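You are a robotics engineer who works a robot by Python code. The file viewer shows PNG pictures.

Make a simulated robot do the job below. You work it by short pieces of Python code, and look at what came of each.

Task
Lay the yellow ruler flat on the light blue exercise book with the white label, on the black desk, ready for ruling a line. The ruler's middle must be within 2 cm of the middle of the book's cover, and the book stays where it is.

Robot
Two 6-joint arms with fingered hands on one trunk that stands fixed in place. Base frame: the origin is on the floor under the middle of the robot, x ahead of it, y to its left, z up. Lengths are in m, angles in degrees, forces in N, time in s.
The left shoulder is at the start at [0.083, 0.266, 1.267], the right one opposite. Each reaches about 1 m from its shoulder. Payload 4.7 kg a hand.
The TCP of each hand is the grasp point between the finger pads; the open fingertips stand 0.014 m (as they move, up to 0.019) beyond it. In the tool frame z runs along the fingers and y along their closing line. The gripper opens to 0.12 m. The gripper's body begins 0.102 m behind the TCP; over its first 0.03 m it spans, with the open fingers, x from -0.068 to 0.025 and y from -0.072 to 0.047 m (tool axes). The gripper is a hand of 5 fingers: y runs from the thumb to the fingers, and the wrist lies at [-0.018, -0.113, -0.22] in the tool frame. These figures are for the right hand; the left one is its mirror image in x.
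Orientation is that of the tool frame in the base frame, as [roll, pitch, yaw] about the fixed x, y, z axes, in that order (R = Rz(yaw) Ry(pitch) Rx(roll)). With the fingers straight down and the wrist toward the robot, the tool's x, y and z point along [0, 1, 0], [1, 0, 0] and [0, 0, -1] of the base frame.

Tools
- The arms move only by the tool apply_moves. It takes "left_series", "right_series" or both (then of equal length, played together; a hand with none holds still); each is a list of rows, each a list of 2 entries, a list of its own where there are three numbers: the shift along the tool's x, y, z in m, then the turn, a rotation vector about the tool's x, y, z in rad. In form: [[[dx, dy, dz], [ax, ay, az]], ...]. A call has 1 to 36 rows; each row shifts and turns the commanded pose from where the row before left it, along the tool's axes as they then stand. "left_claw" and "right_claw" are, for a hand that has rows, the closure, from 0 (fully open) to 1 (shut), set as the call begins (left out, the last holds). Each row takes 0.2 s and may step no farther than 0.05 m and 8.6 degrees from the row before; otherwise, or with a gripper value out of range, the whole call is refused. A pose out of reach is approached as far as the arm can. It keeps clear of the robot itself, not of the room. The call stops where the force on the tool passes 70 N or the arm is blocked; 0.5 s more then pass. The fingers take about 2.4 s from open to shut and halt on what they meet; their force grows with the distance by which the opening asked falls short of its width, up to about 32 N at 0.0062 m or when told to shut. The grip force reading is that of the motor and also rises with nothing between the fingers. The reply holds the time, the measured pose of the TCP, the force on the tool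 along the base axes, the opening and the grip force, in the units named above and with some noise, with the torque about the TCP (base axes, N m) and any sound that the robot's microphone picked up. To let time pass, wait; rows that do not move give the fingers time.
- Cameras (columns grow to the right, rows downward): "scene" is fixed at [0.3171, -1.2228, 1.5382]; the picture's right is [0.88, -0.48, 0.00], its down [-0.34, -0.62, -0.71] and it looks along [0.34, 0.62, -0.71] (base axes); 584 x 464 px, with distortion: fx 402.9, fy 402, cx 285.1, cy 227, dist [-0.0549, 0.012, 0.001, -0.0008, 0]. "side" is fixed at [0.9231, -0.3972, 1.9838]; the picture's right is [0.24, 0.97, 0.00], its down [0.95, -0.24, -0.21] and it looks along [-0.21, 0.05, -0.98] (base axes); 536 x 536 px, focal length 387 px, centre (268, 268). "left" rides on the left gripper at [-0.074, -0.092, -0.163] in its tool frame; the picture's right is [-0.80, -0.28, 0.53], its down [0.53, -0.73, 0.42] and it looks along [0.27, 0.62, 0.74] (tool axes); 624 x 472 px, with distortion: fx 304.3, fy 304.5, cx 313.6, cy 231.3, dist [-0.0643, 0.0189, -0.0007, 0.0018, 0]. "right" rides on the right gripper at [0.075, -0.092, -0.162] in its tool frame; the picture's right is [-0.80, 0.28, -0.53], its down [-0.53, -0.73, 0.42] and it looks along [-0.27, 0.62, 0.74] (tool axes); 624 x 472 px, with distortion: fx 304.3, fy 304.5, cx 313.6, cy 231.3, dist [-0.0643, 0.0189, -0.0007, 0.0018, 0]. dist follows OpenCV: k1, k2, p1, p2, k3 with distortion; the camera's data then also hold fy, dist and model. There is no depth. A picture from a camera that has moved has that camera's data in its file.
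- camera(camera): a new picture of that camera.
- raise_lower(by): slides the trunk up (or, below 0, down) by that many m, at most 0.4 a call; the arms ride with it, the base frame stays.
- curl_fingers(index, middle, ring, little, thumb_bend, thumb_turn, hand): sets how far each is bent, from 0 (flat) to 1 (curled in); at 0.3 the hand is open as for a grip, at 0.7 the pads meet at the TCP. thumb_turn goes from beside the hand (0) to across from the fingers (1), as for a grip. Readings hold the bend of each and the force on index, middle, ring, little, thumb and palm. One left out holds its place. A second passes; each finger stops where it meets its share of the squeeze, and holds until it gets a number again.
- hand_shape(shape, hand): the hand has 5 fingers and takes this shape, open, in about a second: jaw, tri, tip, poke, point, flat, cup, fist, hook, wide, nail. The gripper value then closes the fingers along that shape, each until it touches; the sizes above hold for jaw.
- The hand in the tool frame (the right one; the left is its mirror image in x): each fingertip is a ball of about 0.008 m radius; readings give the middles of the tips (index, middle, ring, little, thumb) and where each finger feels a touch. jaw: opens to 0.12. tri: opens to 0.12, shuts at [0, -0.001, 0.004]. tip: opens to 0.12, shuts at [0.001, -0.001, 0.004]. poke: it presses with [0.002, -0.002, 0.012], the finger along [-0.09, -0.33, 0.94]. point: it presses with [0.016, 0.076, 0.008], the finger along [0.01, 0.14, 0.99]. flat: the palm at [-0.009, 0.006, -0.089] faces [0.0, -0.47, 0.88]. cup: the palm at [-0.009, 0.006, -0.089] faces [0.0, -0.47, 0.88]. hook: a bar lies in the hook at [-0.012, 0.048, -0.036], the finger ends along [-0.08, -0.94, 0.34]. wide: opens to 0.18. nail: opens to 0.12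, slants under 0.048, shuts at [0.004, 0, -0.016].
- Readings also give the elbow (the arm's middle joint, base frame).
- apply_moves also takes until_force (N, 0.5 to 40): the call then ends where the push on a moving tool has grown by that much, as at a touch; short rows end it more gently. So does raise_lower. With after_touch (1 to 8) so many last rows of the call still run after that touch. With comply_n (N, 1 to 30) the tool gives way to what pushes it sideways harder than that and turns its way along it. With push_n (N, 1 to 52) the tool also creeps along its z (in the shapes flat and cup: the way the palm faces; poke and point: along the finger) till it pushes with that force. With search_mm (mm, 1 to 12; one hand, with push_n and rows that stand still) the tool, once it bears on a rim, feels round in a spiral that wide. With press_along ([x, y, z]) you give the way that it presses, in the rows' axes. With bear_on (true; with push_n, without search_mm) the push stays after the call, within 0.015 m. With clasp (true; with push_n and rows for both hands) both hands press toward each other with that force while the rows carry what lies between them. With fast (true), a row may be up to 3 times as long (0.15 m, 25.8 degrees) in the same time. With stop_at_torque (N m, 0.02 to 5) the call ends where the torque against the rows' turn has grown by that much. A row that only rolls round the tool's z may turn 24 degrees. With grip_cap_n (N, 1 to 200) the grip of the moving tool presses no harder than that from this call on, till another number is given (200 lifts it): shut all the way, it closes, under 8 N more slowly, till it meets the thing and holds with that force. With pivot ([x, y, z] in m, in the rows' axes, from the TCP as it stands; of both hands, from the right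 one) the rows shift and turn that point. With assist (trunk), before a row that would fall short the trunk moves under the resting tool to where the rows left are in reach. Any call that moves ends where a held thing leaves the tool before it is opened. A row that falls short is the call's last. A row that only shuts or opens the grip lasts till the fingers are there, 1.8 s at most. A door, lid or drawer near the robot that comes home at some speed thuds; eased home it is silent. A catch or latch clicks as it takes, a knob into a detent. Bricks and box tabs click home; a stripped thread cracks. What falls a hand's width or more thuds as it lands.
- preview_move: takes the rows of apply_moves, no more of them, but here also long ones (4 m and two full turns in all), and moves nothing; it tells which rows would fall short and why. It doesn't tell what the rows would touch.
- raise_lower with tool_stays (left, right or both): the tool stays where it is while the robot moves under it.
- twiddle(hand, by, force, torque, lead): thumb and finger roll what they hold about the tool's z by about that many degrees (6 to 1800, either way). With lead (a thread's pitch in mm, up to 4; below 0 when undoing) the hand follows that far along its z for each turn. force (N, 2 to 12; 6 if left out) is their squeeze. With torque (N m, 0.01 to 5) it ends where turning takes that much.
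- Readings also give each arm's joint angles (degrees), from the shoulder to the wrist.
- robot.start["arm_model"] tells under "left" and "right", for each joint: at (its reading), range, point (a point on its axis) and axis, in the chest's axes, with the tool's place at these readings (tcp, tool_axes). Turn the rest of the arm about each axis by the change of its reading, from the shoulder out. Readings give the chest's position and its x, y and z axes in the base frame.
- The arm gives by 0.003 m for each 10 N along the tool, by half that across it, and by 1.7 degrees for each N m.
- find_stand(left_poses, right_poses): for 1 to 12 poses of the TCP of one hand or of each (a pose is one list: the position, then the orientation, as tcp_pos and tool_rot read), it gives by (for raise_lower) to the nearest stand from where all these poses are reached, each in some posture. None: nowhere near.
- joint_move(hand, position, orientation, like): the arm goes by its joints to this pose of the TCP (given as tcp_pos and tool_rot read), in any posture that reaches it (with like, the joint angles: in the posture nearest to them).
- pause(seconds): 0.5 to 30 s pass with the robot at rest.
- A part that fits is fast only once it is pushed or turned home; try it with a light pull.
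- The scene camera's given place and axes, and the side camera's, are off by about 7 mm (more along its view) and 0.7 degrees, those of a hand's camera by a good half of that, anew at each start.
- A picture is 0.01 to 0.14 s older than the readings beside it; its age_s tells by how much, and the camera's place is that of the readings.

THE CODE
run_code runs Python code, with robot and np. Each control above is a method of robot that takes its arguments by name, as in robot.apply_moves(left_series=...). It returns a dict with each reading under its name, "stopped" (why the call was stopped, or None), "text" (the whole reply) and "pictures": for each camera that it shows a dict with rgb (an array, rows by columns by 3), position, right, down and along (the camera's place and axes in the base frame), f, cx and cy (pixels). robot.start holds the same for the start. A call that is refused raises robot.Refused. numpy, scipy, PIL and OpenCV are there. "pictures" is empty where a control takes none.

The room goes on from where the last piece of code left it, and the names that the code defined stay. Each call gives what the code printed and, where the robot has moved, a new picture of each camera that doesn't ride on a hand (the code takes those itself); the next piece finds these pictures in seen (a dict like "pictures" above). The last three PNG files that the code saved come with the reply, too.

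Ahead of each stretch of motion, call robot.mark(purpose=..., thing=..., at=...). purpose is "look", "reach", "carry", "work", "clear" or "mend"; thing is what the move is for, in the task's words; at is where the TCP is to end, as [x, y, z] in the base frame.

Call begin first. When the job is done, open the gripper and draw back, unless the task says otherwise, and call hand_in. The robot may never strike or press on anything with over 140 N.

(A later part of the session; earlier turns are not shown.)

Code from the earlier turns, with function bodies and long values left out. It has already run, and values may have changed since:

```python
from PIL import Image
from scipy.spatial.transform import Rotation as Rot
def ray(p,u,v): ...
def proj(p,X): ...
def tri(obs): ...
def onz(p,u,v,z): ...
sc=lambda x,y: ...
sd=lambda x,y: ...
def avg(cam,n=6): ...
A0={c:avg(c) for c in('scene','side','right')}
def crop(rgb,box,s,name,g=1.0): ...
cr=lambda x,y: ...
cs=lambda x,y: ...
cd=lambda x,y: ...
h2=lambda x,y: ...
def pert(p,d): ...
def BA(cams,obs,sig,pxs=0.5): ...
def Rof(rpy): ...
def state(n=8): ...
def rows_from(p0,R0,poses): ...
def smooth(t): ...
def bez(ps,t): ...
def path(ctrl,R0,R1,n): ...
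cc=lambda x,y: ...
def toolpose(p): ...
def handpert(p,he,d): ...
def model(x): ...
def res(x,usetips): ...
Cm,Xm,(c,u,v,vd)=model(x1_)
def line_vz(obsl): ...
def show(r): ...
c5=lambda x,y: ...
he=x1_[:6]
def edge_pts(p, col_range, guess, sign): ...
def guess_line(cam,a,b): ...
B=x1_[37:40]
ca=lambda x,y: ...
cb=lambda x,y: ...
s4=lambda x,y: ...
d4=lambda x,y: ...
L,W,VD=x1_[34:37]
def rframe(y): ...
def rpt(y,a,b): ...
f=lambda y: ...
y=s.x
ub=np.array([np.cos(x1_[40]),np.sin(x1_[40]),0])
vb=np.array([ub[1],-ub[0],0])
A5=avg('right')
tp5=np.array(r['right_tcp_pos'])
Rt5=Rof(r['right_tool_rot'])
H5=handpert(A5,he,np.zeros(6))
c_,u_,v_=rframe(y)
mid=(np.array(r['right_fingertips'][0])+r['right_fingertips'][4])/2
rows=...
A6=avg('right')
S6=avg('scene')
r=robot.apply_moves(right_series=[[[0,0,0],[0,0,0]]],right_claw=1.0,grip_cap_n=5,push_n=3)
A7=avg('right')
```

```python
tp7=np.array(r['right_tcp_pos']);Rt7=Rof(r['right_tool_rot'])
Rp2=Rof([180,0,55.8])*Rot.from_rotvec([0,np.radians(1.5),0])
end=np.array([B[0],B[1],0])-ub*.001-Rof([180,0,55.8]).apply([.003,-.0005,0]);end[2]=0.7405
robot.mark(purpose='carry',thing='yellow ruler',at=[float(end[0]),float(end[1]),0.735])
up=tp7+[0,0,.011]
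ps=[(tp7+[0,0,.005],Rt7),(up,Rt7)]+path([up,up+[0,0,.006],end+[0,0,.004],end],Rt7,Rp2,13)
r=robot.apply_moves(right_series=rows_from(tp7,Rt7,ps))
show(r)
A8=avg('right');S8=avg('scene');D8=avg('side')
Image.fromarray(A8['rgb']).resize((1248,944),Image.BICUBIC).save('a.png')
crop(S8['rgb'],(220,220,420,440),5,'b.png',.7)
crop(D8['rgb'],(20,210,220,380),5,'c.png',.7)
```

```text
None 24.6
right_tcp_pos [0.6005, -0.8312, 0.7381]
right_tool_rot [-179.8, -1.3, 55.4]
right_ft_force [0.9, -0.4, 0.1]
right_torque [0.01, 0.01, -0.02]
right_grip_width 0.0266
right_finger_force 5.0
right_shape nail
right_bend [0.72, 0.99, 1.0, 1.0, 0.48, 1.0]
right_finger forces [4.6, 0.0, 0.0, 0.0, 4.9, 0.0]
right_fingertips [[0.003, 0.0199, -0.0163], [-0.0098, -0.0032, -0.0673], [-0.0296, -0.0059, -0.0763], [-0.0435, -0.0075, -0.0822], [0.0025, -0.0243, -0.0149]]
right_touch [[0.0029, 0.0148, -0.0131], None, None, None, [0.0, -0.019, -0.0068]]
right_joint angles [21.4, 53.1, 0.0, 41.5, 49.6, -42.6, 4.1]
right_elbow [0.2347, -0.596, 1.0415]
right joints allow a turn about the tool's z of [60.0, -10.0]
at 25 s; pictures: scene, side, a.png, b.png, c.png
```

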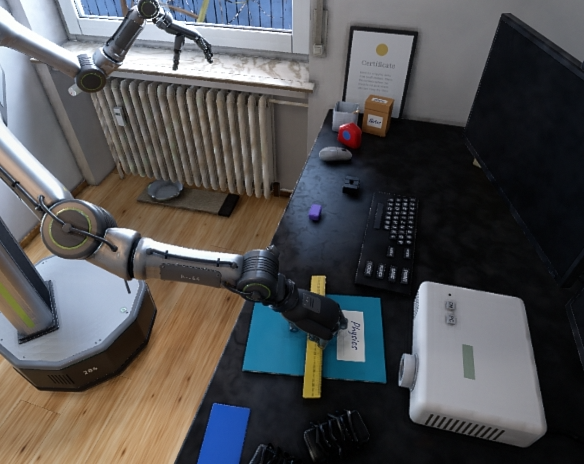

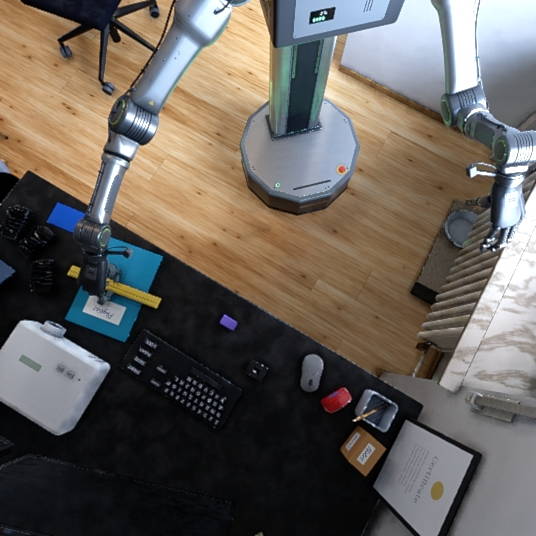

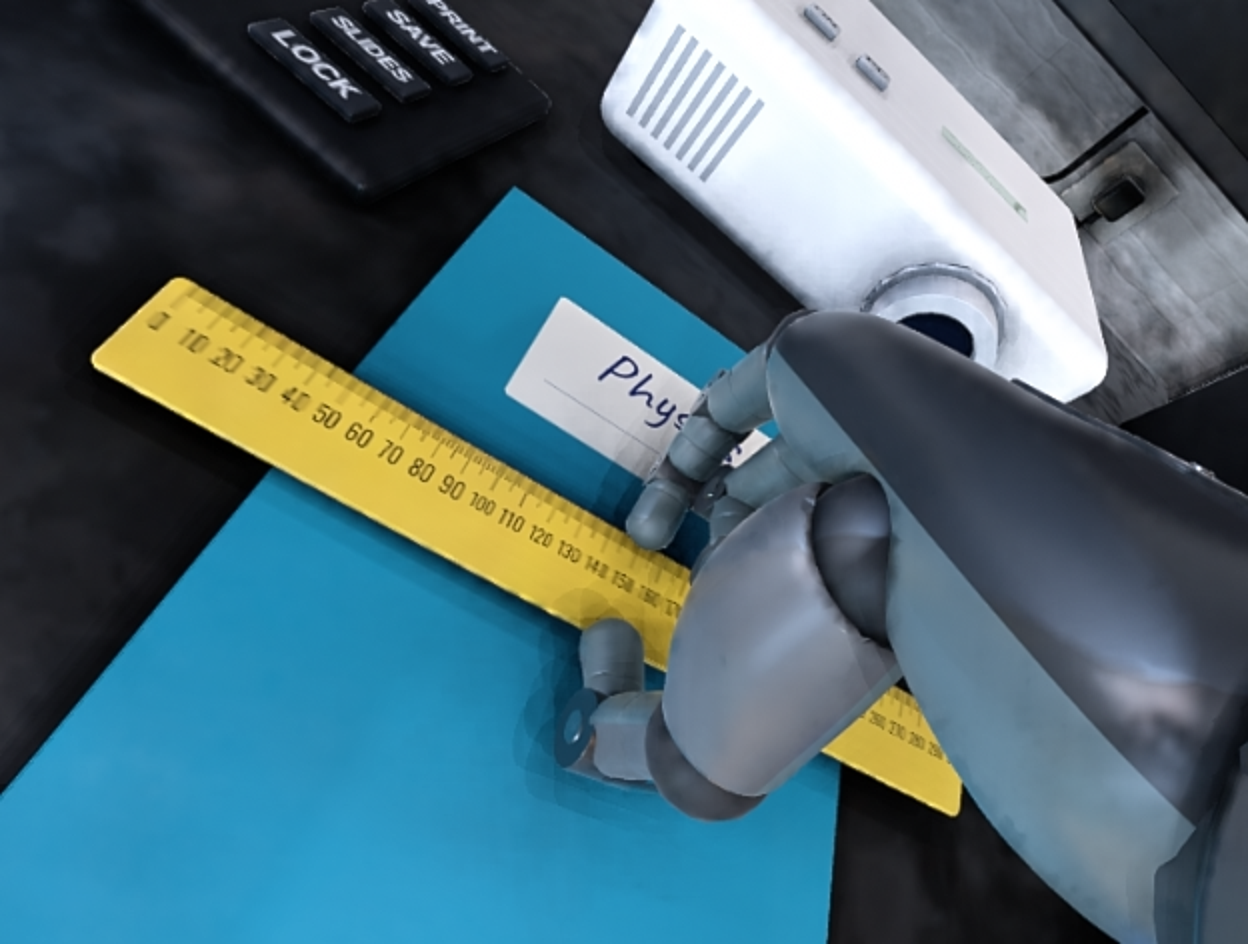

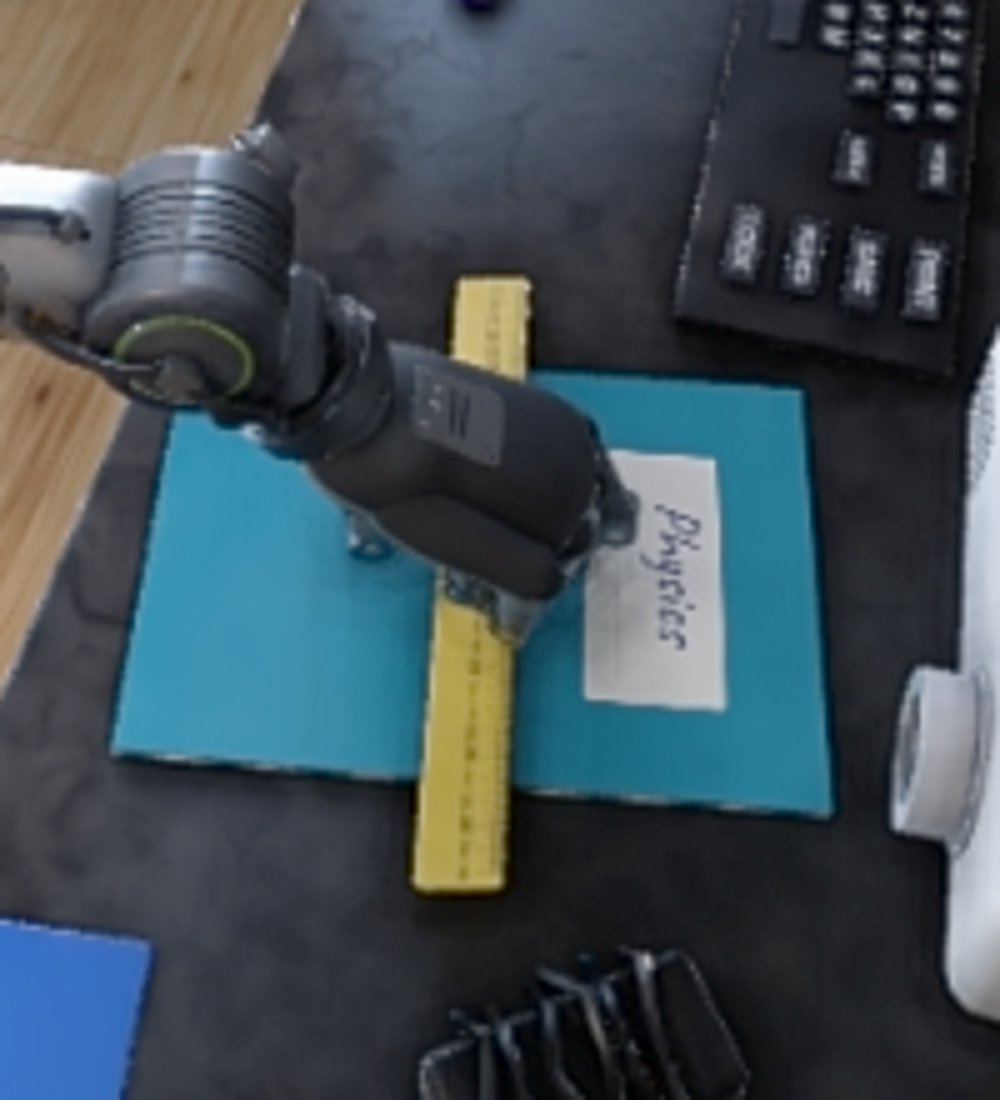

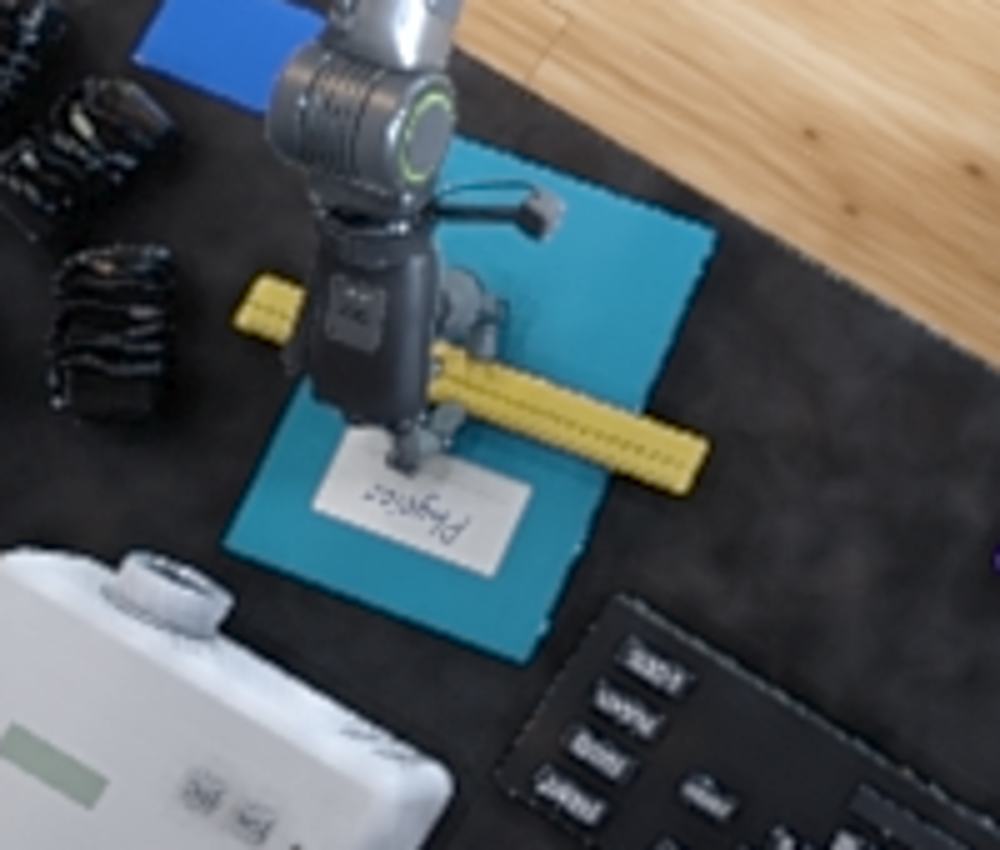

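```python
s8=lambda x,y:(220+x/5-.5,220+y/5-.5);d8=lambda x,y:(20+x/5-.5,210+y/5-.5)
cs_=[tri([(Cm['scene'],*s8(*a)),(Cm['side'],*d8(*b))])[0] for a,b in[((456,277),(713,441)),((531,277),(690,498)),((506,893),(231,322)),((413,891),(259,268))]]
m=np.mean(cs_,0);print(m,(m-B)@ub,(m-B)@vb)
tp8=np.array(r['right_tcp_pos']);Rt8=Rof(r['right_tool_rot'])
robot.mark(purpose='carry',thing='yellow ruler',at=[float(tp8[0]),float(tp8[1]),0.735])
dn=list(map(float,Rt8.inv().apply([0,0,-.001])))
r=robot.apply_moves(right_series=[[dn,[0,0,0]]]*8,until_force=1.5)
show(r)
```

```text
[ 0.60356762 -0.82787704  0.74844007] 0.0010589969802454306 -0.0014572711651312544
stopped in row 6 (right hand): the force on the tool changed by as much as was asked; the commanded pose now lies on the row's line, as far along as the tool got 26.3
right_tcp_pos [0.603, -0.8293, 0.7358]
right_tool_rot [-179.8, -1.4, 55.4]
right_ft_force [-0.1, 0.2, -0.3]
right_torque [0.03, -0.01, 0.05]
right_grip_width 0.0253
right_finger_force 5.2
right_shape nail
right_bend [0.72, 0.99, 1.0, 1.0, 0.48, 1.0]
right_finger forces [10.2, 0.1, 0.0, 0.1, 4.7, 0.0]
right_fingertips [[0.0029, 0.0215, -0.0152], [-0.0098, -0.0032, -0.0673], [-0.0296, -0.0059, -0.0763], [-0.0435, -0.0075, -0.0822], [0.0025, -0.0243, -0.0149]]
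right_touch [[0.0012, 0.0163, -0.0092], None, None, None, [-0.0016, -0.0177, -0.0063]]
right_joint angles [21.6, 52.7, 0.0, 40.9, 49.4, -42.1, 3.8]
right_elbow [0.2367, -0.5955, 1.0399]
right joints allow a turn about the tool's z of [60.0, -10.0]
> stopped in row 6 (right hand): the force on the tool changed by as much as was asked; the commanded pose now lies on the row's line, as far along as the tool got
at 26 s; pictures: scene, side
```

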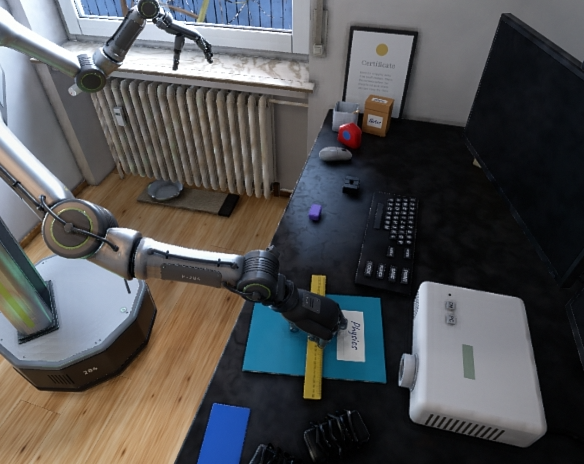

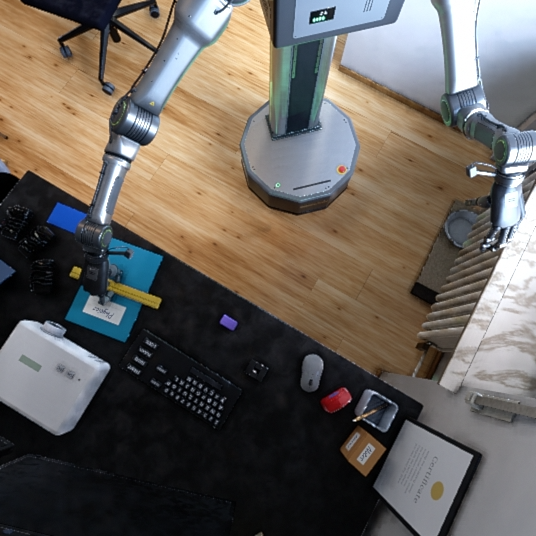

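```python
tp9=np.array(r['right_tcp_pos']);Rt9=Rof(r['right_tool_rot'])
out=np.array([0.545,-0.745,0.90])
robot.mark(purpose='clear',thing='yellow ruler',at=[float(tp9[0]),float(tp9[1]),float(tp9[2])])
r=robot.apply_moves(right_series=[[[0,0,0],[0,0,0]]],right_claw=0.615)
show(r)
A9=avg('right')
Image.fromarray(A9['rgb']).resize((1248,944),Image.BICUBIC).save('a.png')
crop(A9['rgb'],(220,210,400,410),5,'b.png',.7)
```

```text
None 28.1
right_tcp_pos [0.6025, -0.8297, 0.736]
right_tool_rot [-179.8, -1.3, 55.4]
right_ft_force [-0.1, -1.3, 1.0]
right_mean force [-0.1, 0.22, 0.49]
right_torque [-0.01, -0.04, 0.02]
right_grip_width 0.0462
right_finger_force 0.0
right_shape nail
right_bend [0.63, 0.93, 0.96, 0.97, 0.44, 1.0]
right_finger forces [0.6, 0.0, 0.0, 0.0, 0.1, 0.0]
right_fingertips [[0.0015, 0.0339, -0.0142], [-0.0103, -0.0038, -0.056], [-0.0301, -0.0079, -0.068], [-0.0437, -0.0091, -0.0759], [0.0022, -0.0321, -0.0162]]
right_touch [[0.0049, 0.0294, -0.0059], None, None, None, None]
right_joint angles [21.6, 52.7, 0.0, 41.0, 49.5, -42.1, 3.8]
right_elbow [0.235, -0.593, 1.0402]
right joints allow a turn about the tool's z of [60.0, -10.0]
at 28 s; pictures: scene, side, a.png, b.png
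```

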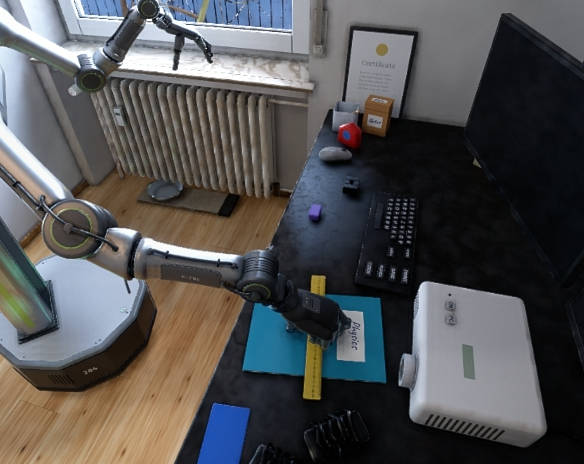

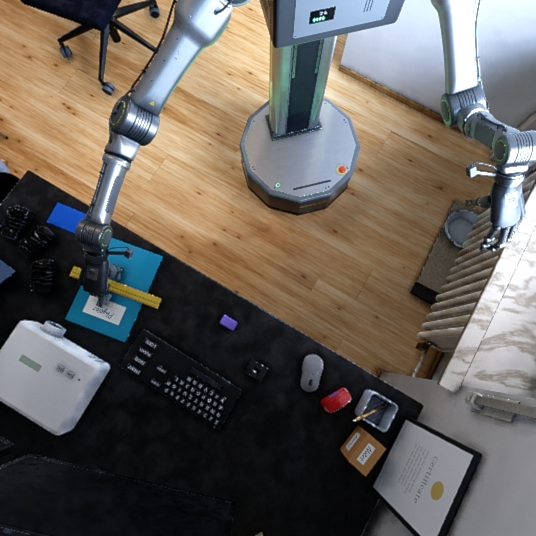

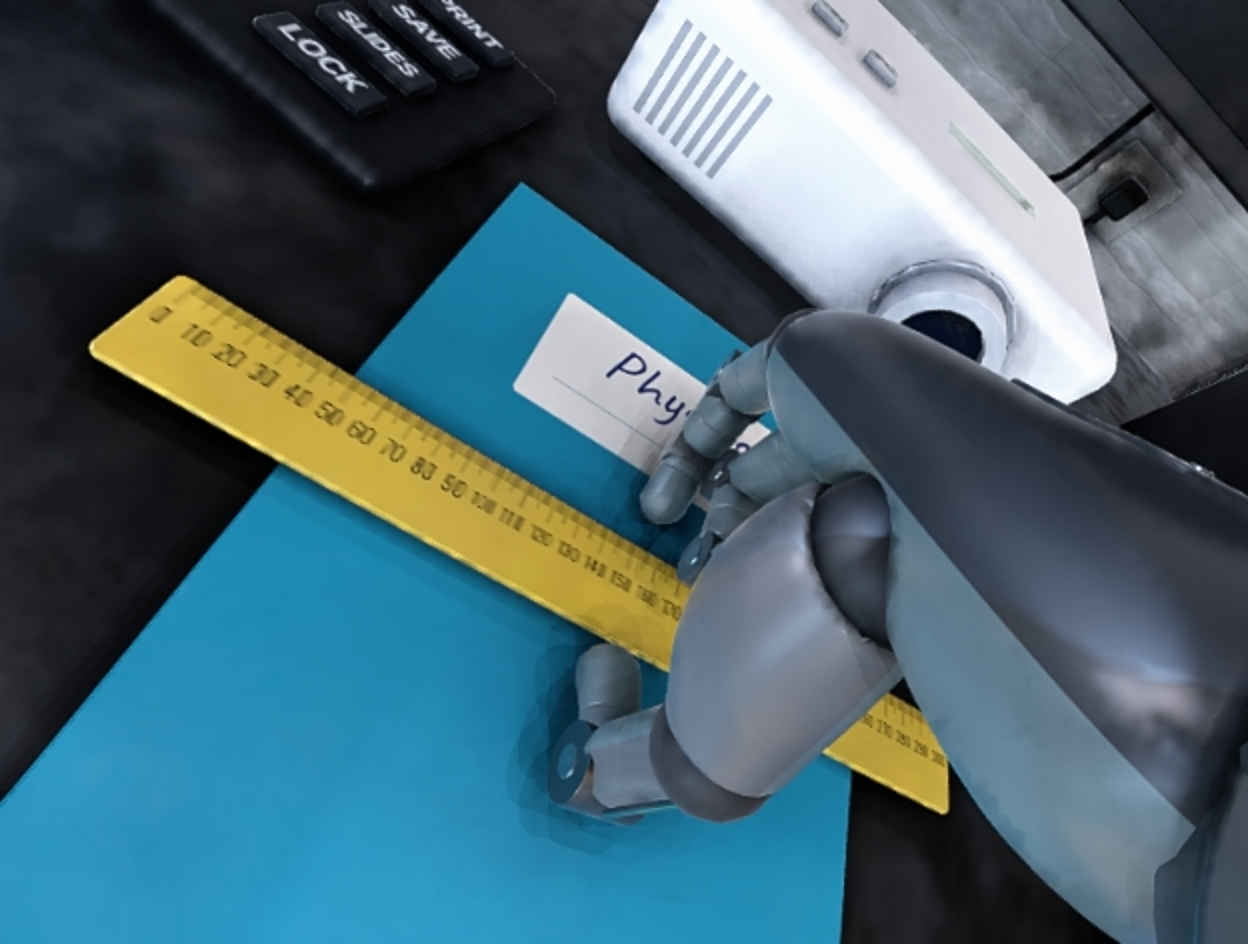

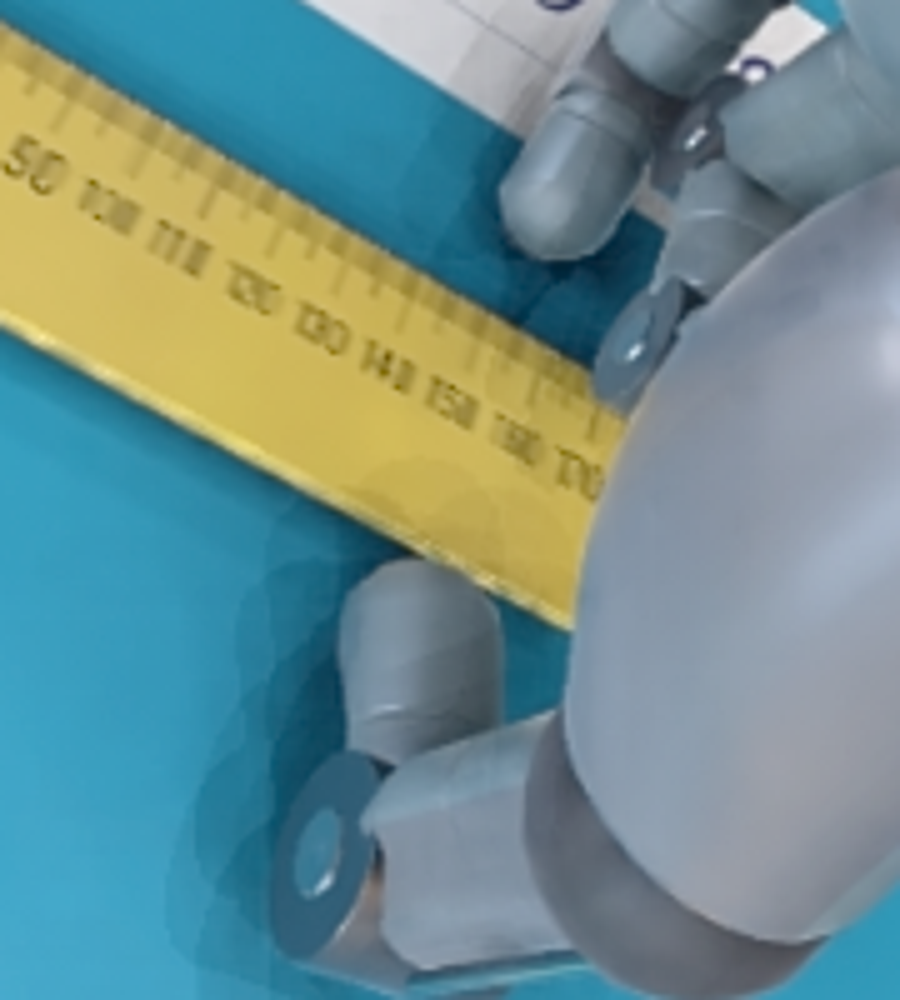

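```python
tp9=np.array(r['right_tcp_pos']);Rt9=Rof(r['right_tool_rot'])
out=np.array([0.50,-0.66,0.93]);Ro=Rof([180,0,62])
print(robot.preview_move(right_series=rows_from(tp9,Rt9,[(tp9+[0,0,.04],Rt9),(out,Ro)]))['text'])
robot.mark(purpose='clear',thing='yellow ruler',at=[float(a) for a in out])
up=tp9+[0,0,.04]
r=robot.apply_moves(right_series=rows_from(tp9,Rt9,[(tp9+[0,0,.007],Rt9),(tp9+[0,0,.022],Rt9),(up,Rt9)]))
if r['stopped'] is None:
    r=robot.apply_moves(right_series=rows_from(up,Rt9,path([up,up+[0,0,.10],out],Rt9,Ro,10)),right_claw=0.0)
show(r)
SF=avg('scene');DF=avg('side');AF=avg('right')
crop(SF['rgb'],(220,220,420,440),5,'a.png',.7)
crop(DF['rgb'],(20,210,260,380),5,'b.png',.7)
Image.fromarray(AF['rgb']).resize((1248,944),Image.BICUBIC).save('c.png')
```

```text
every row is in reach
right fingertips at the last pose, as now bent (base frame): [[0.528, -0.677, 0.945], [0.49, -0.669, 0.986], [0.477, -0.685, 0.998], [0.469, -0.697, 1.006], [0.471, -0.646, 0.946]]
None 31.6
right_tcp_pos [0.4975, -0.6625, 0.9326]
right_tool_rot [179.6, -0.1, 62.1]
right_ft_force [0.1, -0.3, -0.3]
right_torque [0.01, 0.02, -0.02]
right_grip_width 0.1181
right_finger_force 0.0
right_shape nail
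right_bend [0.31, 0.93, 0.95, 0.96, 0.31, 0.97]
right_finger forces [0.0, 0.1, 0.0, 0.0, 0.0, 0.1]
right_fingertips [[0.0003, 0.0656, 0.0046], [-0.0103, -0.0038, -0.056], [-0.0299, -0.0076, -0.066], [-0.044, -0.01, -0.0732], [0.0007, -0.0684, 0.0023]]
right_joint angles [-10.1, 81.3, 0.0, 110.4, 48.5, -59.1, 55.2]
right_elbow [0.0643, -0.6916, 1.1954]
right joints allow a turn about the tool's z of [50.0, -120.0]
at 32 s; pictures: scene, side, a.png, b.png, c.png
```

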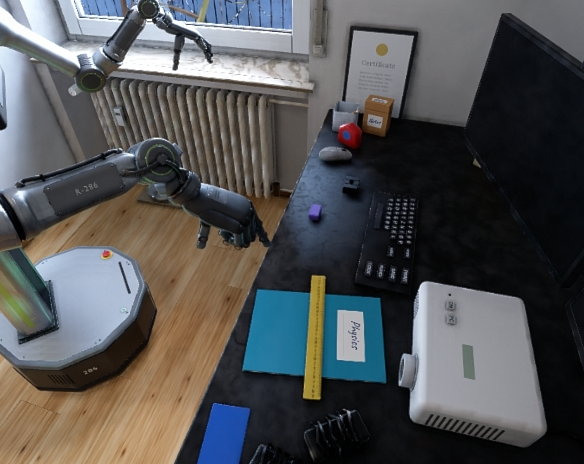

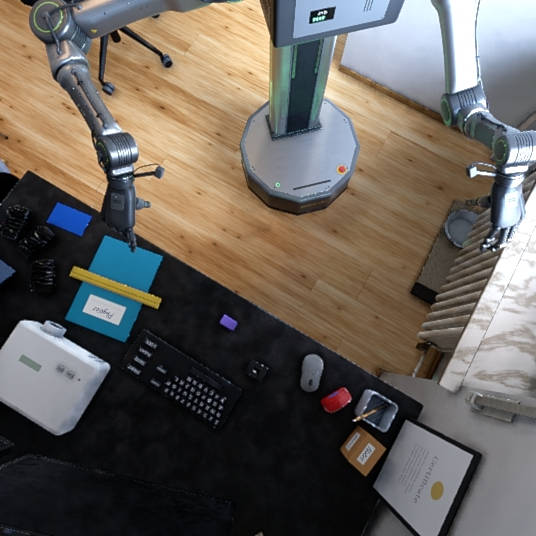

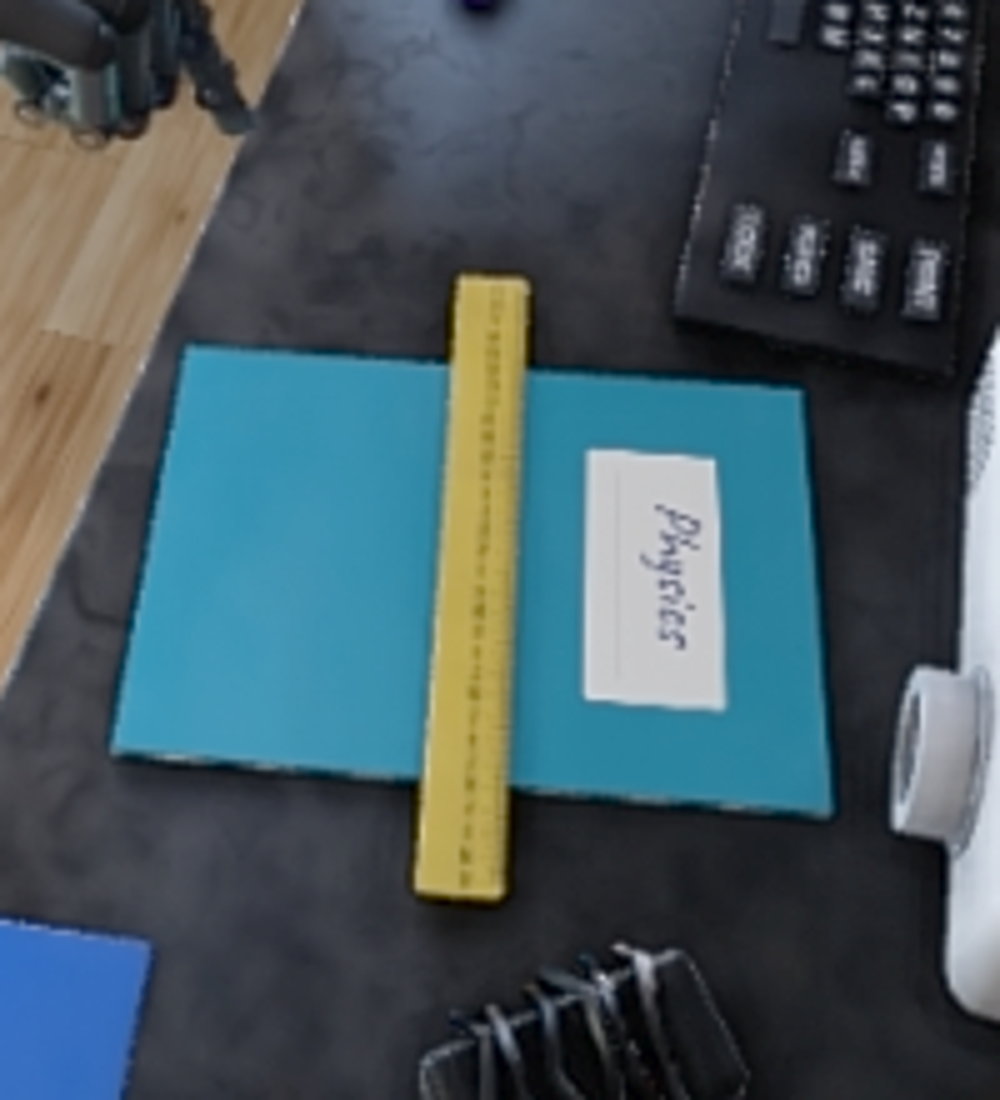

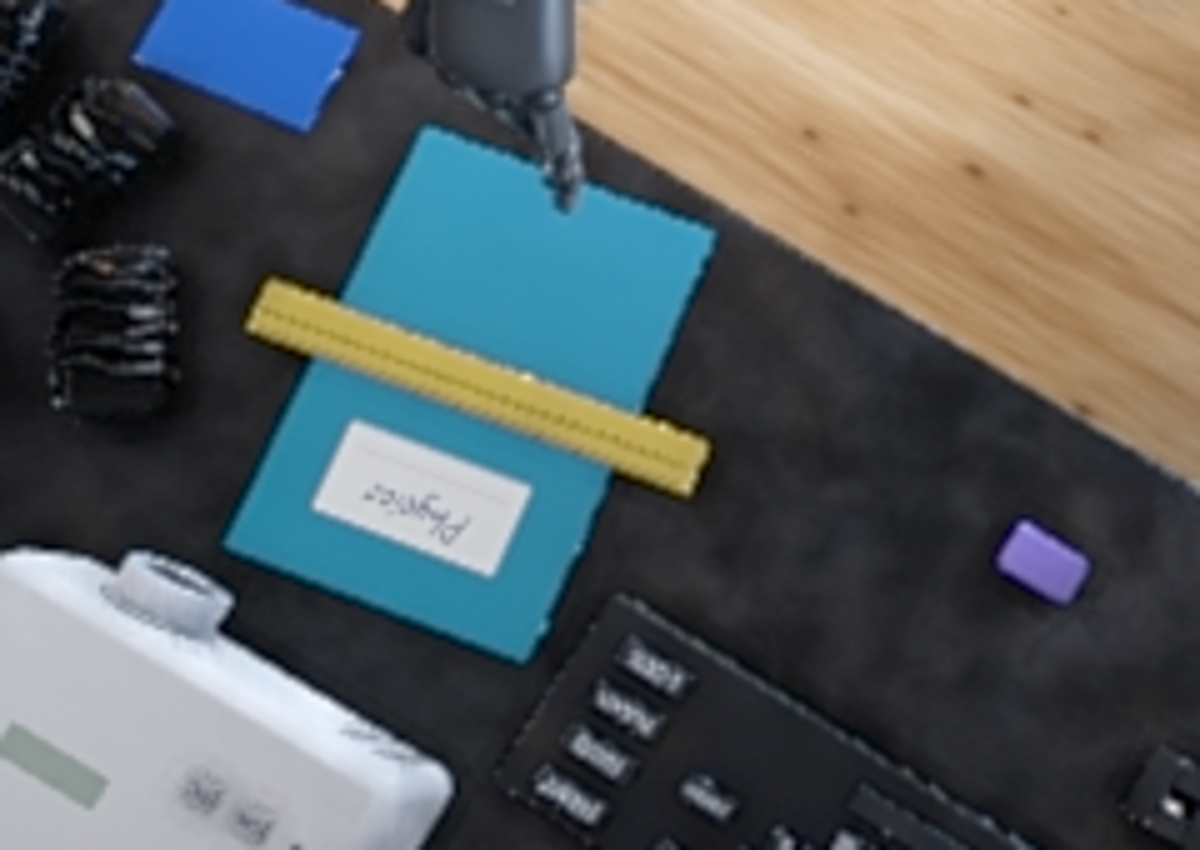

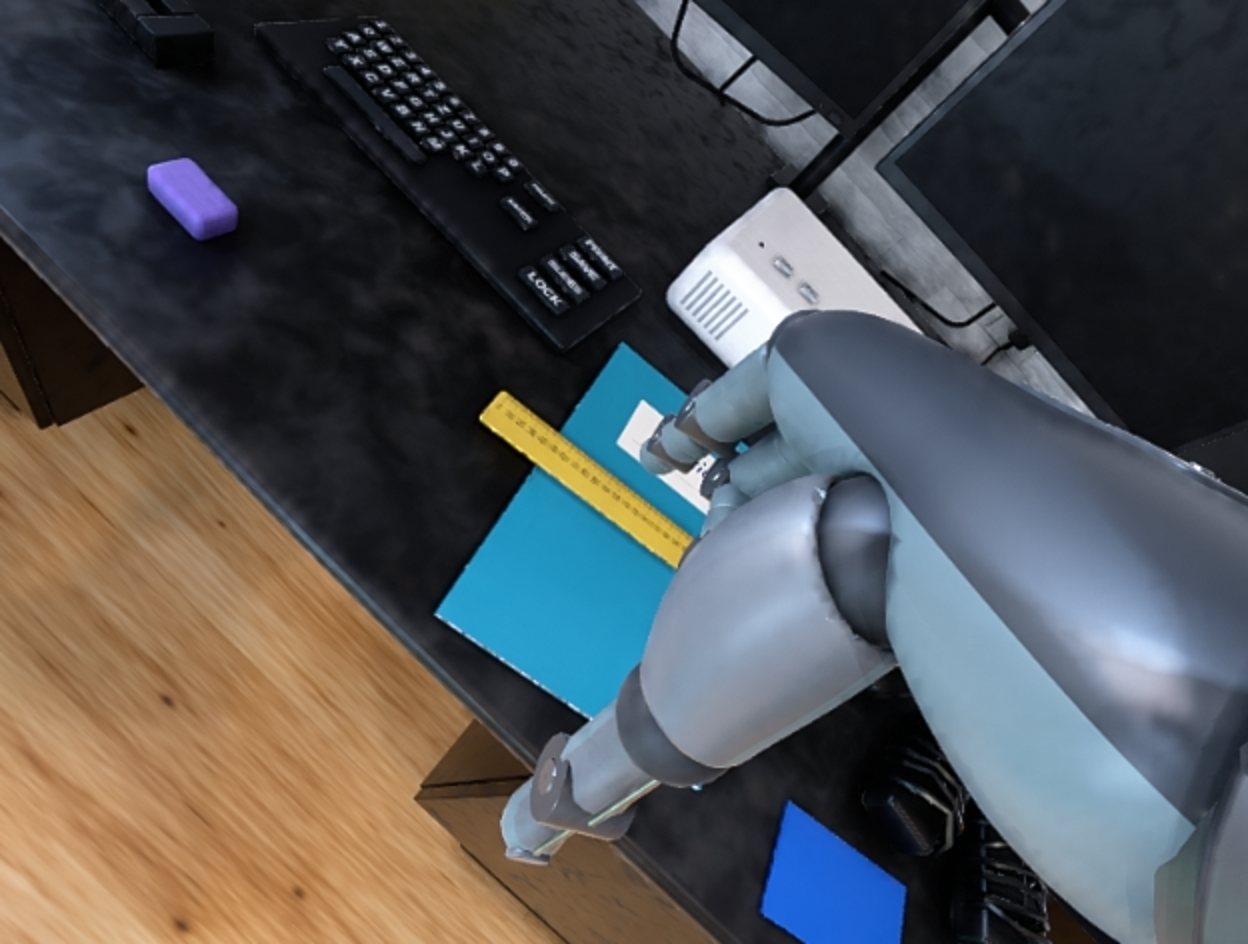

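```python
T2=lambda prs:np.array([tri([(Cm['scene'],*s8(*a)),(Cm['side'],*d8(*b))])[0] for a,b in prs])
rr=T2([((457,274),(714,439)),((531,278),(692,499)),((505,901),(243,327)),((414,896),(271,277))])
bk=T2([((186,346),(718,231)),((803,390),(526,663)),((833,812),(223,546)),((111,750),(426,124))])
print('ruler',rr.round(4),'\nbook',bk.round(4))
print('offset mm',((rr.mean(0)-bk.mean(0))*1000).round(1),'book shift mm',((bk.mean(0)-B)*1000).round(1))
print('eraser',onz(Cm['side'],*d8(1043,562),.755).round(4),'start (ruler middle)',x1_[30:33].round(4))
d=np.abs(DF['rgb'].astype(int)-A0['side']['rgb']).max(2);d2=np.abs(SF['rgb'].astype(int)-A0['scene']['rgb']).max(2)
im=np.zeros((536,1120),np.uint8);im[:,:536]=np.clip(d*3,0,255);im[:464,536:]=np.clip(d2*3,0,255)
Image.fromarray(im).save('c.png')
```

```text
ruler [[ 0.6767 -0.6859  0.7425]
 [ 0.7098 -0.706   0.7412]
 [ 0.5311 -0.9677  0.7445]
 [ 0.5013 -0.9474  0.7409]] 
book [[ 0.5397 -0.6586  0.7382]
 [ 0.7869 -0.8261  0.7408]
 [ 0.6684 -1.0004  0.7411]
 [ 0.4214 -0.8335  0.7398]]
offset mm [0.6 2.9 2.3] book shift mm [-0.1 -0.1  0.3]
eraser [ 0.8041 -0.4965  0.755 ] start (ruler middle) [ 0.8048 -0.496   0.7595]
at 32 s; pictures: c.png
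```

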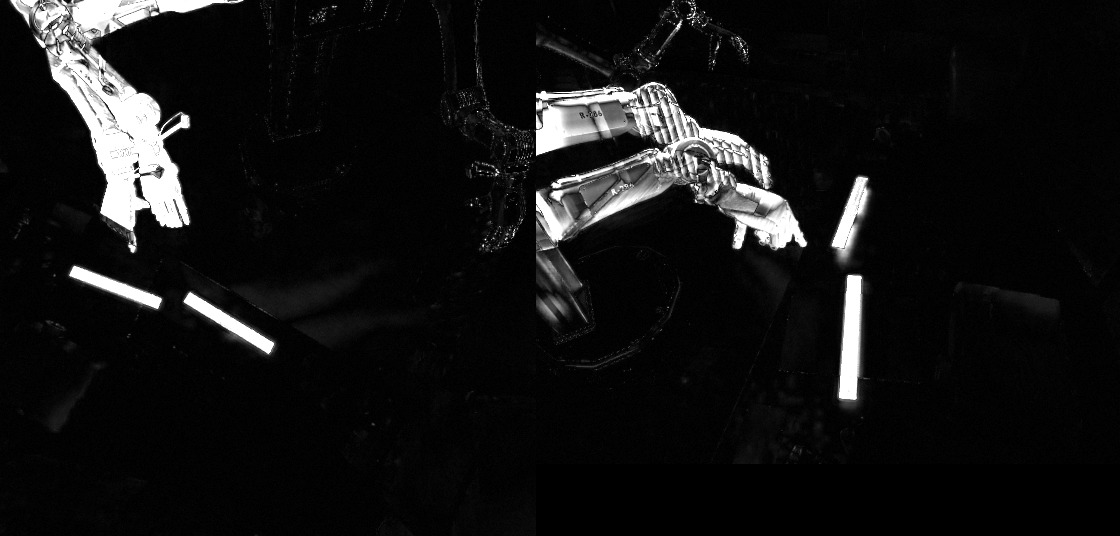

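Request:
hand_in()

```text
Handed in.
```

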